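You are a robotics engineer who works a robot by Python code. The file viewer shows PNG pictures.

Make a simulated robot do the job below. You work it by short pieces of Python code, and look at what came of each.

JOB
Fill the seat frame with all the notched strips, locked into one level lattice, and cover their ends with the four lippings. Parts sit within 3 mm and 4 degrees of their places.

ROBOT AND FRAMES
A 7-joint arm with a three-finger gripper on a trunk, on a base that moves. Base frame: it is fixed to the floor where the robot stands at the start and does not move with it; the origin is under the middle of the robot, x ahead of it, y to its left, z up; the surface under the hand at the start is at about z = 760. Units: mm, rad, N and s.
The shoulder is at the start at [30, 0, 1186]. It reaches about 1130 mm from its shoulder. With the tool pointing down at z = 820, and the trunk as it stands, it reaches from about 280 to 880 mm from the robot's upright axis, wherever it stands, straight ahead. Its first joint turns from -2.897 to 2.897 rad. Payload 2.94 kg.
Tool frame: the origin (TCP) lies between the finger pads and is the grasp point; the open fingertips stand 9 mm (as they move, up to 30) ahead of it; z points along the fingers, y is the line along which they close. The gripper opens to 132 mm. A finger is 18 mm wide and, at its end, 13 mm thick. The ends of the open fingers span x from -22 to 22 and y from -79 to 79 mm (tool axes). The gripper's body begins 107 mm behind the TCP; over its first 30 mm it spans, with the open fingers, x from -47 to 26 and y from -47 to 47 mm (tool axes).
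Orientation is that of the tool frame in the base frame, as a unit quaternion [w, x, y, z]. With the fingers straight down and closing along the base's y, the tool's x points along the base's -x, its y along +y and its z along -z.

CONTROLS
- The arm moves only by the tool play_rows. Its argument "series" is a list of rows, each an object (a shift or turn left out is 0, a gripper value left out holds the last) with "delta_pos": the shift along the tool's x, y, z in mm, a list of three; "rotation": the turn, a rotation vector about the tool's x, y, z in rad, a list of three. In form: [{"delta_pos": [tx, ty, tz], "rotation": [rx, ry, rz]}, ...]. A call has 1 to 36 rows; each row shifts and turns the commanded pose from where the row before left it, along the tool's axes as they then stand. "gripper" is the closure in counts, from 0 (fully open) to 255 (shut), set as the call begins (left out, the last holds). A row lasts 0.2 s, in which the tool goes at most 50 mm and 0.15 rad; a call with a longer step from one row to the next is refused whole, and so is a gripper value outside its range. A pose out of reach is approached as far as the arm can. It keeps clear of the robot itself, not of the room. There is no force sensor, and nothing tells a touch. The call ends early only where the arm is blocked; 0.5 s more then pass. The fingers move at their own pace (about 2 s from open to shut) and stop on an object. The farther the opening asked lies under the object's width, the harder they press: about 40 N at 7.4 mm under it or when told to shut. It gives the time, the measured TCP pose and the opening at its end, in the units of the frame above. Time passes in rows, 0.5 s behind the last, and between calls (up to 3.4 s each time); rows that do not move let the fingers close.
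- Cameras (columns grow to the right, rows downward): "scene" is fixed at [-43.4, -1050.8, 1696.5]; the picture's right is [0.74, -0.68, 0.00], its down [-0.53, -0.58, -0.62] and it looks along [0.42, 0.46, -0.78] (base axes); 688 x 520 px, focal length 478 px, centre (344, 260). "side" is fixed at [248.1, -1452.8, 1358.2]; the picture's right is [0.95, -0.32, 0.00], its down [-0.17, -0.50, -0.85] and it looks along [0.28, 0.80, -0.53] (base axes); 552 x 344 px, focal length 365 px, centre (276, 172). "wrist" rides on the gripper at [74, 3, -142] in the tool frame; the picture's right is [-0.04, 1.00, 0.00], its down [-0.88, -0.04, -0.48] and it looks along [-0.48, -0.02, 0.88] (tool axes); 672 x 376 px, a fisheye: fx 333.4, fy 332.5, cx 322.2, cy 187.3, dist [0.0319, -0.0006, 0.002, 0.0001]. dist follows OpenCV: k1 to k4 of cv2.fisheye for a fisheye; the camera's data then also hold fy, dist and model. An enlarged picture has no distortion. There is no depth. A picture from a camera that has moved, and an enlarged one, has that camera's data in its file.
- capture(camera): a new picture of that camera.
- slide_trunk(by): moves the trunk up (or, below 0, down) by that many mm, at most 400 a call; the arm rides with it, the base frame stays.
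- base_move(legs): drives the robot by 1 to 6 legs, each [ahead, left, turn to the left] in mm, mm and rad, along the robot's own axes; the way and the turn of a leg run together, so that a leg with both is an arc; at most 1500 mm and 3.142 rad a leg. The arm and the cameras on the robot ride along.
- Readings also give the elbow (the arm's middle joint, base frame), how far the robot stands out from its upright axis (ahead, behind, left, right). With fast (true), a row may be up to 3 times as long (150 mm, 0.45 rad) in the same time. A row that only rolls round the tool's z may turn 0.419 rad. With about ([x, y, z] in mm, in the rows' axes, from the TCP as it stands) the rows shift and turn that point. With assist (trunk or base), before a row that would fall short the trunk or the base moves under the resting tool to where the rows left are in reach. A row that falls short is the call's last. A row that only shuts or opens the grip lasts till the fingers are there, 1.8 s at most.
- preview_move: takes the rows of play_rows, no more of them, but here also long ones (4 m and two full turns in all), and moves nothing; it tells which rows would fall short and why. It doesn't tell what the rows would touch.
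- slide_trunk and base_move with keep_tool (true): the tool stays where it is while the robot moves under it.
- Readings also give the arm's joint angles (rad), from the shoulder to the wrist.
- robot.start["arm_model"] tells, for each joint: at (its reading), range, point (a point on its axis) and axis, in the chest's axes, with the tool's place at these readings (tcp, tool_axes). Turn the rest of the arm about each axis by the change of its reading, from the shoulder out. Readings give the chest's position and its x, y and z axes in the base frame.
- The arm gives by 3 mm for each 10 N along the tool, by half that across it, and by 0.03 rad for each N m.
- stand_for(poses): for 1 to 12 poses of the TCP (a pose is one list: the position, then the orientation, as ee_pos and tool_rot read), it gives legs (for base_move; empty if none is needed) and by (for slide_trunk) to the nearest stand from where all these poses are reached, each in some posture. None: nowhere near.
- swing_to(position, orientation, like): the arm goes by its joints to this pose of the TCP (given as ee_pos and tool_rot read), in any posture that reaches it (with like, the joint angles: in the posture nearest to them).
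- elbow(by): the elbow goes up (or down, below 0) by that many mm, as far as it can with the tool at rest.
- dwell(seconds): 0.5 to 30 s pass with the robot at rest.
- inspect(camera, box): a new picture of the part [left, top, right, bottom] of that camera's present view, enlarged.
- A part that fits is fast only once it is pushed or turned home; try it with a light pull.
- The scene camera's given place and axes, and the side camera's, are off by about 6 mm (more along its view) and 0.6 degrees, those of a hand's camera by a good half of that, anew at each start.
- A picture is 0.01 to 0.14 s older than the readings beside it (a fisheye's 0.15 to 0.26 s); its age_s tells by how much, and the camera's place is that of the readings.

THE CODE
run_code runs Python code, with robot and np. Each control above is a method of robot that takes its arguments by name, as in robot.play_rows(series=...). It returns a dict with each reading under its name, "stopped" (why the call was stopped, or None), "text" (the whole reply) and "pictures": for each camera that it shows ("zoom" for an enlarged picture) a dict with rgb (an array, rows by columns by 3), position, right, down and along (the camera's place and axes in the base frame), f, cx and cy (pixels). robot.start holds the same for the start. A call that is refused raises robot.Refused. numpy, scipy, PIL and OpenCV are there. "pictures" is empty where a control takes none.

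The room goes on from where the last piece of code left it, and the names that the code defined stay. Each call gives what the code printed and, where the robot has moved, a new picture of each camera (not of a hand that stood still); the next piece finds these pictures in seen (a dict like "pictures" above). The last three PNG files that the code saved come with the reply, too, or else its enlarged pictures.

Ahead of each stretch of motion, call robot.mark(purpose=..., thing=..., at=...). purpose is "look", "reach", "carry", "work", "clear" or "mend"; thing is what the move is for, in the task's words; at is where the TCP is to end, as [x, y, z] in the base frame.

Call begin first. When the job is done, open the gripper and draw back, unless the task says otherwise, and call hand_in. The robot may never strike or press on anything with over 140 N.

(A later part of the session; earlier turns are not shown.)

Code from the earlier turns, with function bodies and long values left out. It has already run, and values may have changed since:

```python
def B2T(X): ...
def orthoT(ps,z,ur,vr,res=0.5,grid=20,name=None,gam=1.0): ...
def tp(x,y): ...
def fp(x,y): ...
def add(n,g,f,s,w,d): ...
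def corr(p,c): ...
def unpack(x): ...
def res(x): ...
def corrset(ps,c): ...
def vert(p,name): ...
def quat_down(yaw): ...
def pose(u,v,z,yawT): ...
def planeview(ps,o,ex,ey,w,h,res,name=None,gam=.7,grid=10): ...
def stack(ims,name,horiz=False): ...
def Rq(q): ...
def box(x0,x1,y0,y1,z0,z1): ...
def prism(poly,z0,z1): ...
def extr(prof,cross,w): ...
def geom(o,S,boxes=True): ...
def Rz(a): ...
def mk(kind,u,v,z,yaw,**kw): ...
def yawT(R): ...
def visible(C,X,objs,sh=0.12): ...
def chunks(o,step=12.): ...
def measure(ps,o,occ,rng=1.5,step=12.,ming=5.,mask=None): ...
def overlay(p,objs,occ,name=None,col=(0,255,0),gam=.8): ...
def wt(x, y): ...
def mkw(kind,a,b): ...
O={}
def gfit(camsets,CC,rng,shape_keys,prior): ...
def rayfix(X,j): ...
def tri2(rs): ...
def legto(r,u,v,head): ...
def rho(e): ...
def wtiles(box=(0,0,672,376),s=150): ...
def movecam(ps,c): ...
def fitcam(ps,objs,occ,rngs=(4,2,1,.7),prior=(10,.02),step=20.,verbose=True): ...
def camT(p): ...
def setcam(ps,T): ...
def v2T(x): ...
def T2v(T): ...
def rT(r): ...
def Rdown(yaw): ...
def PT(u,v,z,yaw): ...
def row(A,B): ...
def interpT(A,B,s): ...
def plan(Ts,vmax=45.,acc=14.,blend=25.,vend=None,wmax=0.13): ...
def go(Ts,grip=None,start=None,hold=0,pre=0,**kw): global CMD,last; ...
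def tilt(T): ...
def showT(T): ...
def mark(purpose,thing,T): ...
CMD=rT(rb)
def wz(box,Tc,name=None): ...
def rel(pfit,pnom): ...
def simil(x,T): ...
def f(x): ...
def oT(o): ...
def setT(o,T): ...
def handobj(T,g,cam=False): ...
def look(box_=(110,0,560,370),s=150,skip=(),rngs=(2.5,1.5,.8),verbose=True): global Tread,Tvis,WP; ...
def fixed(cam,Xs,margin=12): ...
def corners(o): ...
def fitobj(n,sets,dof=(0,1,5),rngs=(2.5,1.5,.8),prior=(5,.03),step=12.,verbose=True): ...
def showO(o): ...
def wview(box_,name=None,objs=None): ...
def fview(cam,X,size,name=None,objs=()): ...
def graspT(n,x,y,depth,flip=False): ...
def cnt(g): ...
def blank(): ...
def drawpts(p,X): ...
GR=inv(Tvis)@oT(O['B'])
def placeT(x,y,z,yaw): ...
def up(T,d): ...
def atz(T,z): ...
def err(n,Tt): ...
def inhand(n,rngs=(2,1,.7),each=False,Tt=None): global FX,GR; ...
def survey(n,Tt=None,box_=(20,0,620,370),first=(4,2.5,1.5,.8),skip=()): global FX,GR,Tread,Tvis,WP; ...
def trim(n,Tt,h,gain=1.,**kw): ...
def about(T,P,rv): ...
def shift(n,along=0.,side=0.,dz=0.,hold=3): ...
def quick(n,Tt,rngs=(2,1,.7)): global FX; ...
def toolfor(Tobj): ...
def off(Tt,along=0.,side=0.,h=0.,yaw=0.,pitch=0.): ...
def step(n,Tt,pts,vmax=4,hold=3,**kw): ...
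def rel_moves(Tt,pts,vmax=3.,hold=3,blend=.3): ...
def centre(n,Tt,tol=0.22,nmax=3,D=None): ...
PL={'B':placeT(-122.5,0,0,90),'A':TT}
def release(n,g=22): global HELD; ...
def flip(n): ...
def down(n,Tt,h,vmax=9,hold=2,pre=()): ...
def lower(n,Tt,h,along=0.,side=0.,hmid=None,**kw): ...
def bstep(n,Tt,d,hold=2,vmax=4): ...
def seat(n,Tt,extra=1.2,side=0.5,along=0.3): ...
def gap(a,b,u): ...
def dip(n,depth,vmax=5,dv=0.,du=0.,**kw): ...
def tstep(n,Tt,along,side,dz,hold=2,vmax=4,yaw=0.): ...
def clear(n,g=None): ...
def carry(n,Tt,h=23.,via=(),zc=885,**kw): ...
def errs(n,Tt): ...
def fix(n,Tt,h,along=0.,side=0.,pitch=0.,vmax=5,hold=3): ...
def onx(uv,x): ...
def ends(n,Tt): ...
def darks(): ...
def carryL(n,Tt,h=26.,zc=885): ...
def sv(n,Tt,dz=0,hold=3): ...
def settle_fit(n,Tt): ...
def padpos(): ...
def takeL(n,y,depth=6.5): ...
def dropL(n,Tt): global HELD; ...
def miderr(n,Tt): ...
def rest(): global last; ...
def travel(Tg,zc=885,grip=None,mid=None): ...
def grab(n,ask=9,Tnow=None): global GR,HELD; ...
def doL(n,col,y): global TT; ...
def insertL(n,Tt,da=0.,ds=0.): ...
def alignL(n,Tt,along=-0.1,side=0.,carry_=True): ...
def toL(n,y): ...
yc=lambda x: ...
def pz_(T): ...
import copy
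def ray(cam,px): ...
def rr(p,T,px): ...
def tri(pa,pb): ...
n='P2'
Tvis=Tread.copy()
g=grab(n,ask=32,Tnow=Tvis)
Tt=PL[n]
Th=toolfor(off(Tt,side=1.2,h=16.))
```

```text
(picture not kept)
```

```python
rel_moves(Tt,[(0.1,0.1,-11.0,0)],vmax=2.2,hold=3)
setT(O[n],off(Tt,h=1)); e=quick(n,Tt,rngs=(4,2,1,.7)); survey(n,Tt)
fview('side',O[n]['t'],220,'b.png'); fview('scene',O[n]['t'],240,'c.png')
```

```text
rows 9 t 477.1 gap 39.3 read [ 622.26 -664.07  837.9 ] yaw -90.45 tilt [0.07 0.09] | cmd [ 622.36 -662.01  833.88] yaw -90.43 tilt [0.   0.05]
  P2 err: along -0.24  side -0.18 / -0.65  up 0.27 / 0.28  roll 0.02
fixed cams only:  P2 err: along -0.22  side -0.17 / -0.64  up 0.23 / 0.27  roll 0.10
fitcam n 648 med 0.75 sd [0.04  0.063 0.052] [0.275 0.18  0.135]
vis [ 622.42 -663.24  835.84] yaw -90.46 tilt [-0.09  0.2 ] | camread [ 622.77 -663.5   835.4 ] yaw -90.41 tilt [0.09 0.28]
P2 [ 622.64 -659.4   815.32] yaw 89.53 pitch 0.01 roll 0.10 n [32, 83, 52] med 0.47 sd [0.06 0.02 0.07 0.09 0.06 0.02]
  GR [-3.77 -0.22 20.53] [-0.1  3.2 -0.2]
  P2 err: along -0.26  side -0.20 / -0.52  up 0.27 / 0.35  roll 0.10
at 477 s; pictures: scene, wrist, side, b.png, c.png
```

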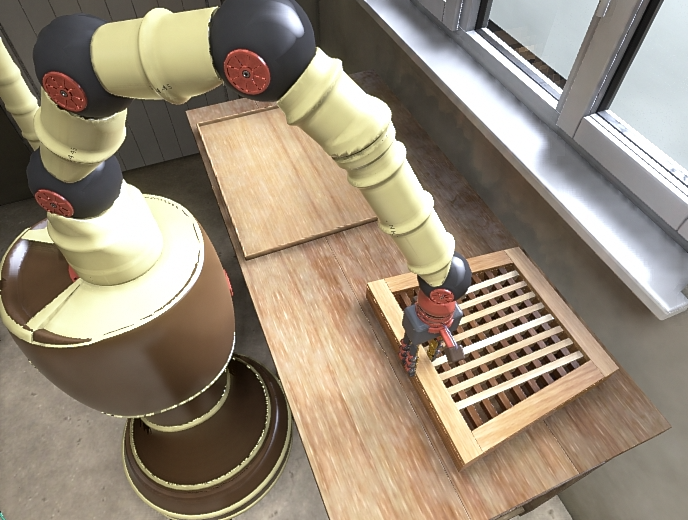

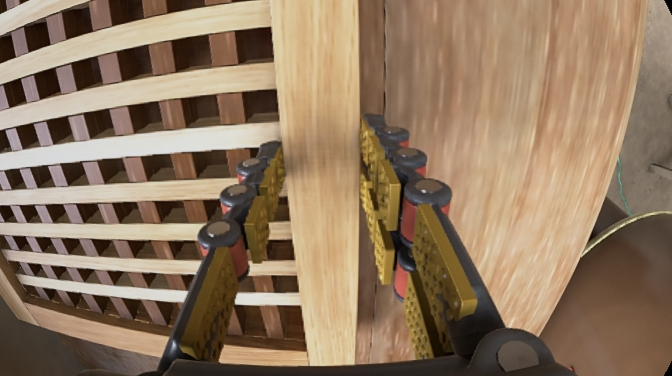

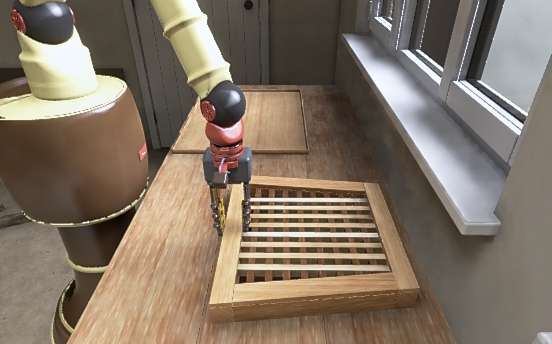

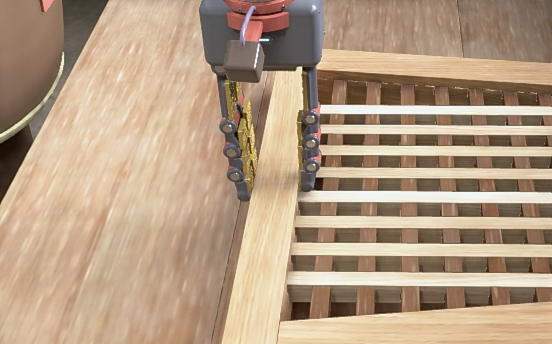

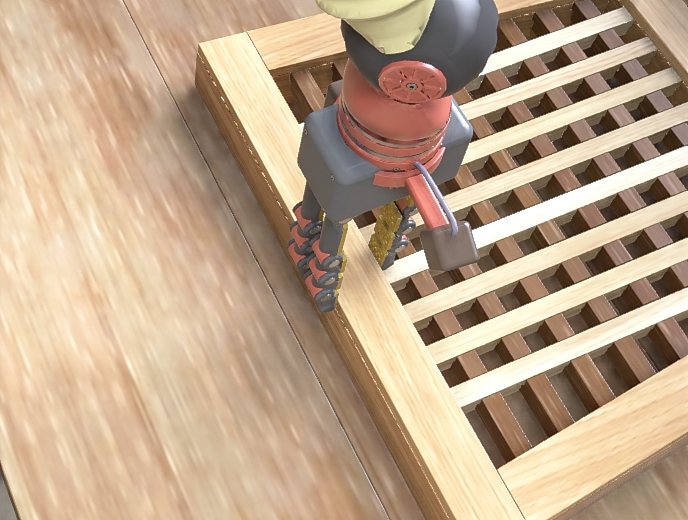

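```python
Te=PT(560,-380,990,-90.43)
HELD=None
mark('clear','lipping',Te)
go([],grip=cnt(54),hold=2)
go([up(CMD,70),Te],grip=0,blend=45,hold=2,acc=11); rest()
for k in ['S1','S2','P1','P2']: settle_fit(k,PL[k])
fview('side',O['fr']['t'],230,'b.png'); fview('scene',O['fr']['t'],290,'c.png')
```

```text
rows 2 t 478.6 gap 55.2 read [ 621.94 -663.76  834.3 ] yaw -90.45 tilt [0.07 0.09] | cmd [ 622.36 -662.01  833.88] yaw -90.43 tilt [0.   0.05]
rows 16 t 482.5 gap 132.0 read [ 560.04 -381.11  990.  ] yaw -90.54 tilt [0.16 0.03] | cmd [ 560. -380.  990.] yaw -90.43 tilt [ 0. -0.]
S1 [ 791.13 -830.1   815.25] yaw 5.65 pitch -0.06 roll -0.00 n [82, 83] med 0.44 sd [0.05 0.02 0.05 0.07 0.04]
  S1 err: along 0.09  side 0.05 / 0.47  up 0.40 / 0.06  roll -0.00
S2 [ 793.7  -490.6   815.39] yaw -6.62 pitch 0.12 roll 0.00 n [18, 64] med 0.43 sd [0.09 0.15 0.12 0.14 0.15]
  S2 err: along 0.12  side 0.35 / -0.64  up 0.07 / 0.68  roll 0.00
P1 [ 962.34 -662.04  815.01] yaw 89.52 pitch 0.03 roll 0.00 n [76, 77] med 0.70 sd [0.08 0.06 0.11 0.08 0.05]
  P1 err: along -0.36  side 0.18 / -0.11  up -0.08 / 0.07  roll 0.00
P2 [ 622.73 -659.47  815.4 ] yaw 89.56 pitch 0.02 roll -0.00 n [102, 85] med 0.45 sd [0.06 0.02 0.06 0.06 0.02]
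  P2 err: along -0.32  side -0.39 / -0.50  up 0.30 / 0.47  roll -0.00
at 483 s; pictures: scene, wrist, side, b.png, c.png
```

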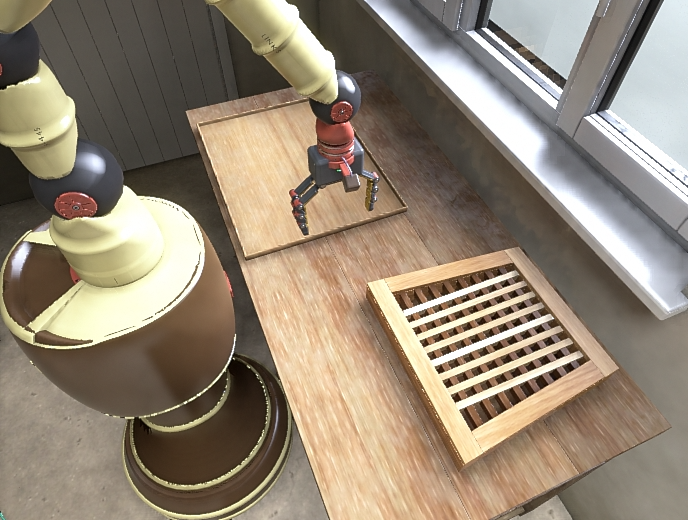

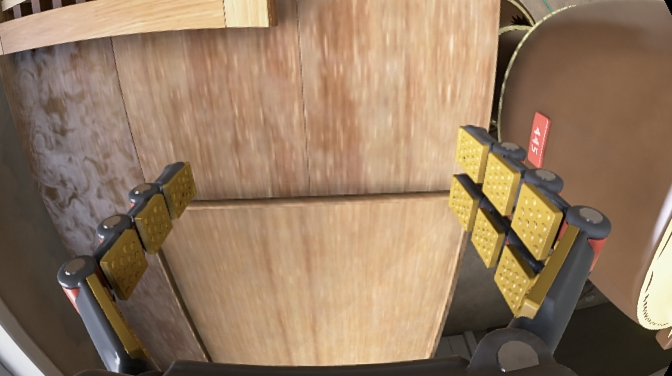

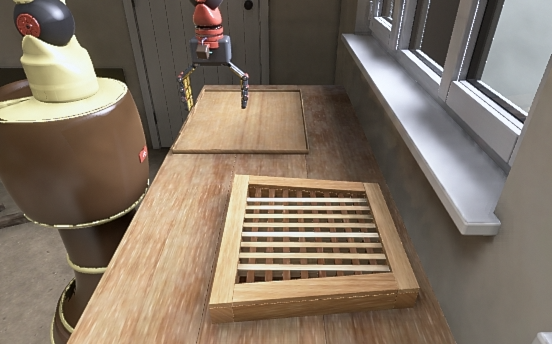

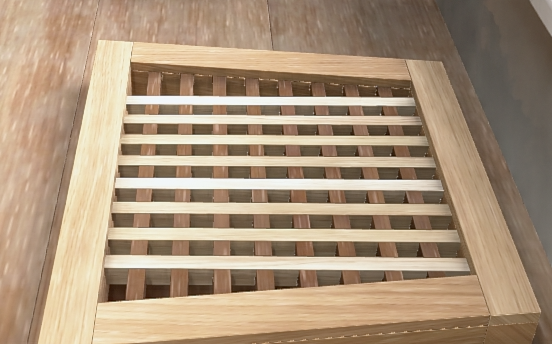

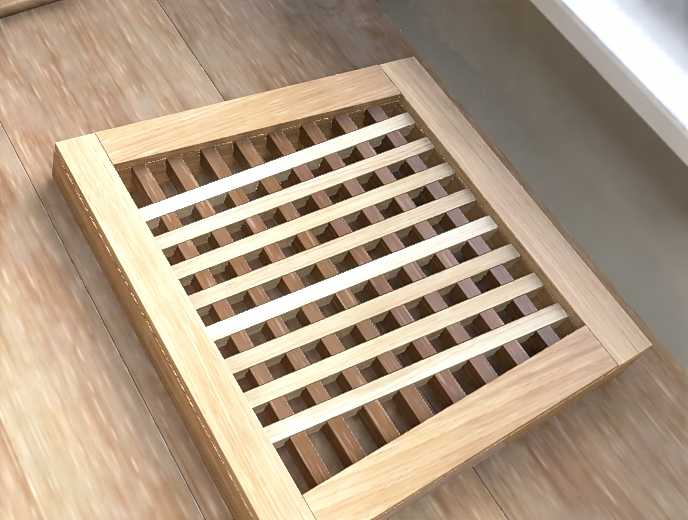

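```python
FX=[fixed('scene',corners(O['fr'])),fixed('side',corners(O['fr']))]
bak2=copy.deepcopy(O)
for k in O:
    if O[k]['kind'] in ('dark','light'):
        fitobj(k,FX,dof=(1,2,4,5),rngs=(2.5,1.5,.7),prior=(2,.005),verbose=False); err(k,PL[k]) if k in PL else print(k,showO(O[k]))
fitobj('fr',FX,dof=(0,1,5),rngs=(2.5,1.5,.7))
ims=[fview('side',placeT(x,y,6,0)[:3,3],70) for x,y in ((-160,-185),(160,-155))]
stack(ims,'a.png')
ims=[fview('scene',placeT(x,y,6,0)[:3,3],90) for x,y in ((-160,185),(-160,-185))]
stack(ims,'b.png')
```

```text
L1 err: along -0.46  side 0.04 / -0.01  up 0.25 / 0.37  roll 0.00
  L2 err: along -0.04  side 0.05 / 0.01  up 0.24 / 0.23  roll -0.00
  L3 err: along -0.06  side 0.02 / -0.03  up 0.26 / 0.27  roll -0.00
  L4 err: along -0.46  side -0.14 / -0.18  up 0.33 / 0.42  roll -0.00
  L5 err: along 0.02  side -0.04 / 0.09  up 0.31 / 0.03  roll 0.00
  L6 err: along -0.33  side 0.03 / 0.05  up 0.22 / 0.15  roll 0.00
  L7 err: along -0.00  side 0.01 / 0.06  up 0.26 / 0.19  roll 0.00
  L8 err: along -0.48  side 0.12 / 0.02  up 0.23 / 0.17  roll -0.00
  A err: along -0.08  side 0.19 / 0.25  up -0.07 / -0.06  roll 0.48
  B err: along -0.06  side 0.21 / 0.31  up -0.03 / -0.09  roll -0.06
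  C err: along -0.14  side 0.42 / 0.17  up 0.14 / 0.02  roll 0.42
  E err: along -0.19  side 0.52 / 0.21  up 0.32 / -0.04  roll 0.20
  D err: along -0.16  side 0.51 / 0.21  up 0.50 / -0.12  roll 0.26
  F err: along -0.07  side 0.26 / 0.16  up -0.22 / -0.04  roll 0.31
  G err: along -0.21  side 0.56 / 0.22  up 0.48 / -0.09  roll 0.31
  H err: along -0.04  side 0.30 / 0.06  up -0.24 / 0.04  roll 0.28
fr [ 792.13 -660.63  803.32] yaw -0.42 pitch 0.00 roll 0.00 n [87, 65] med 0.28 sd [0.03 0.02 0.02]
at 483 s; pictures: a.png, b.png
```

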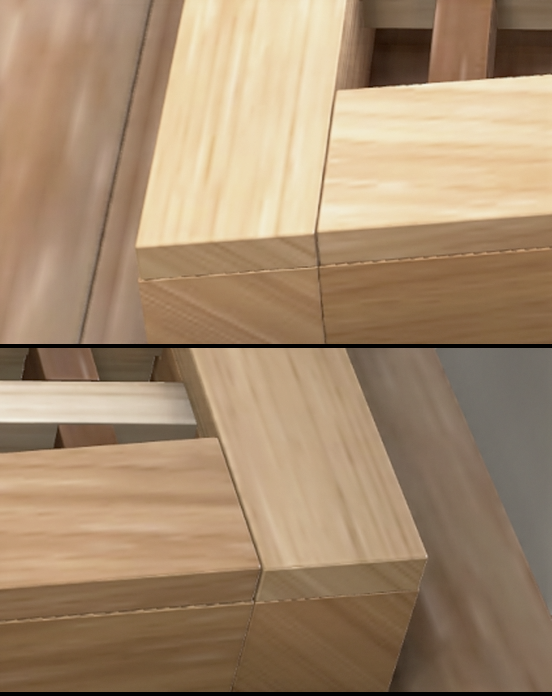

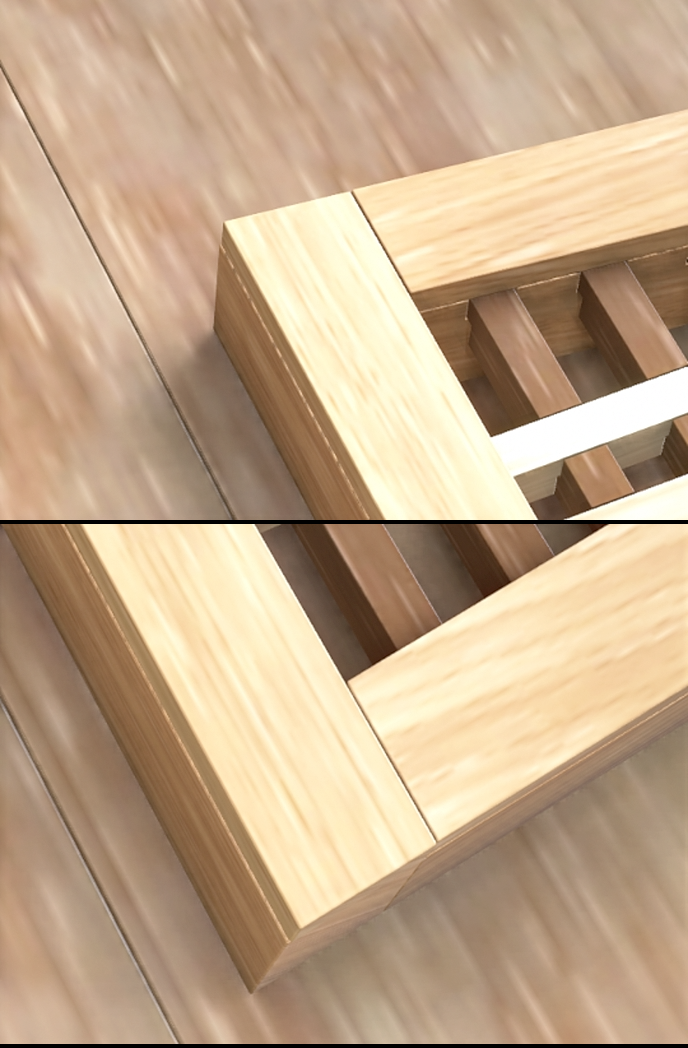

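Request:
hand_in()

```text
Handed in.
```

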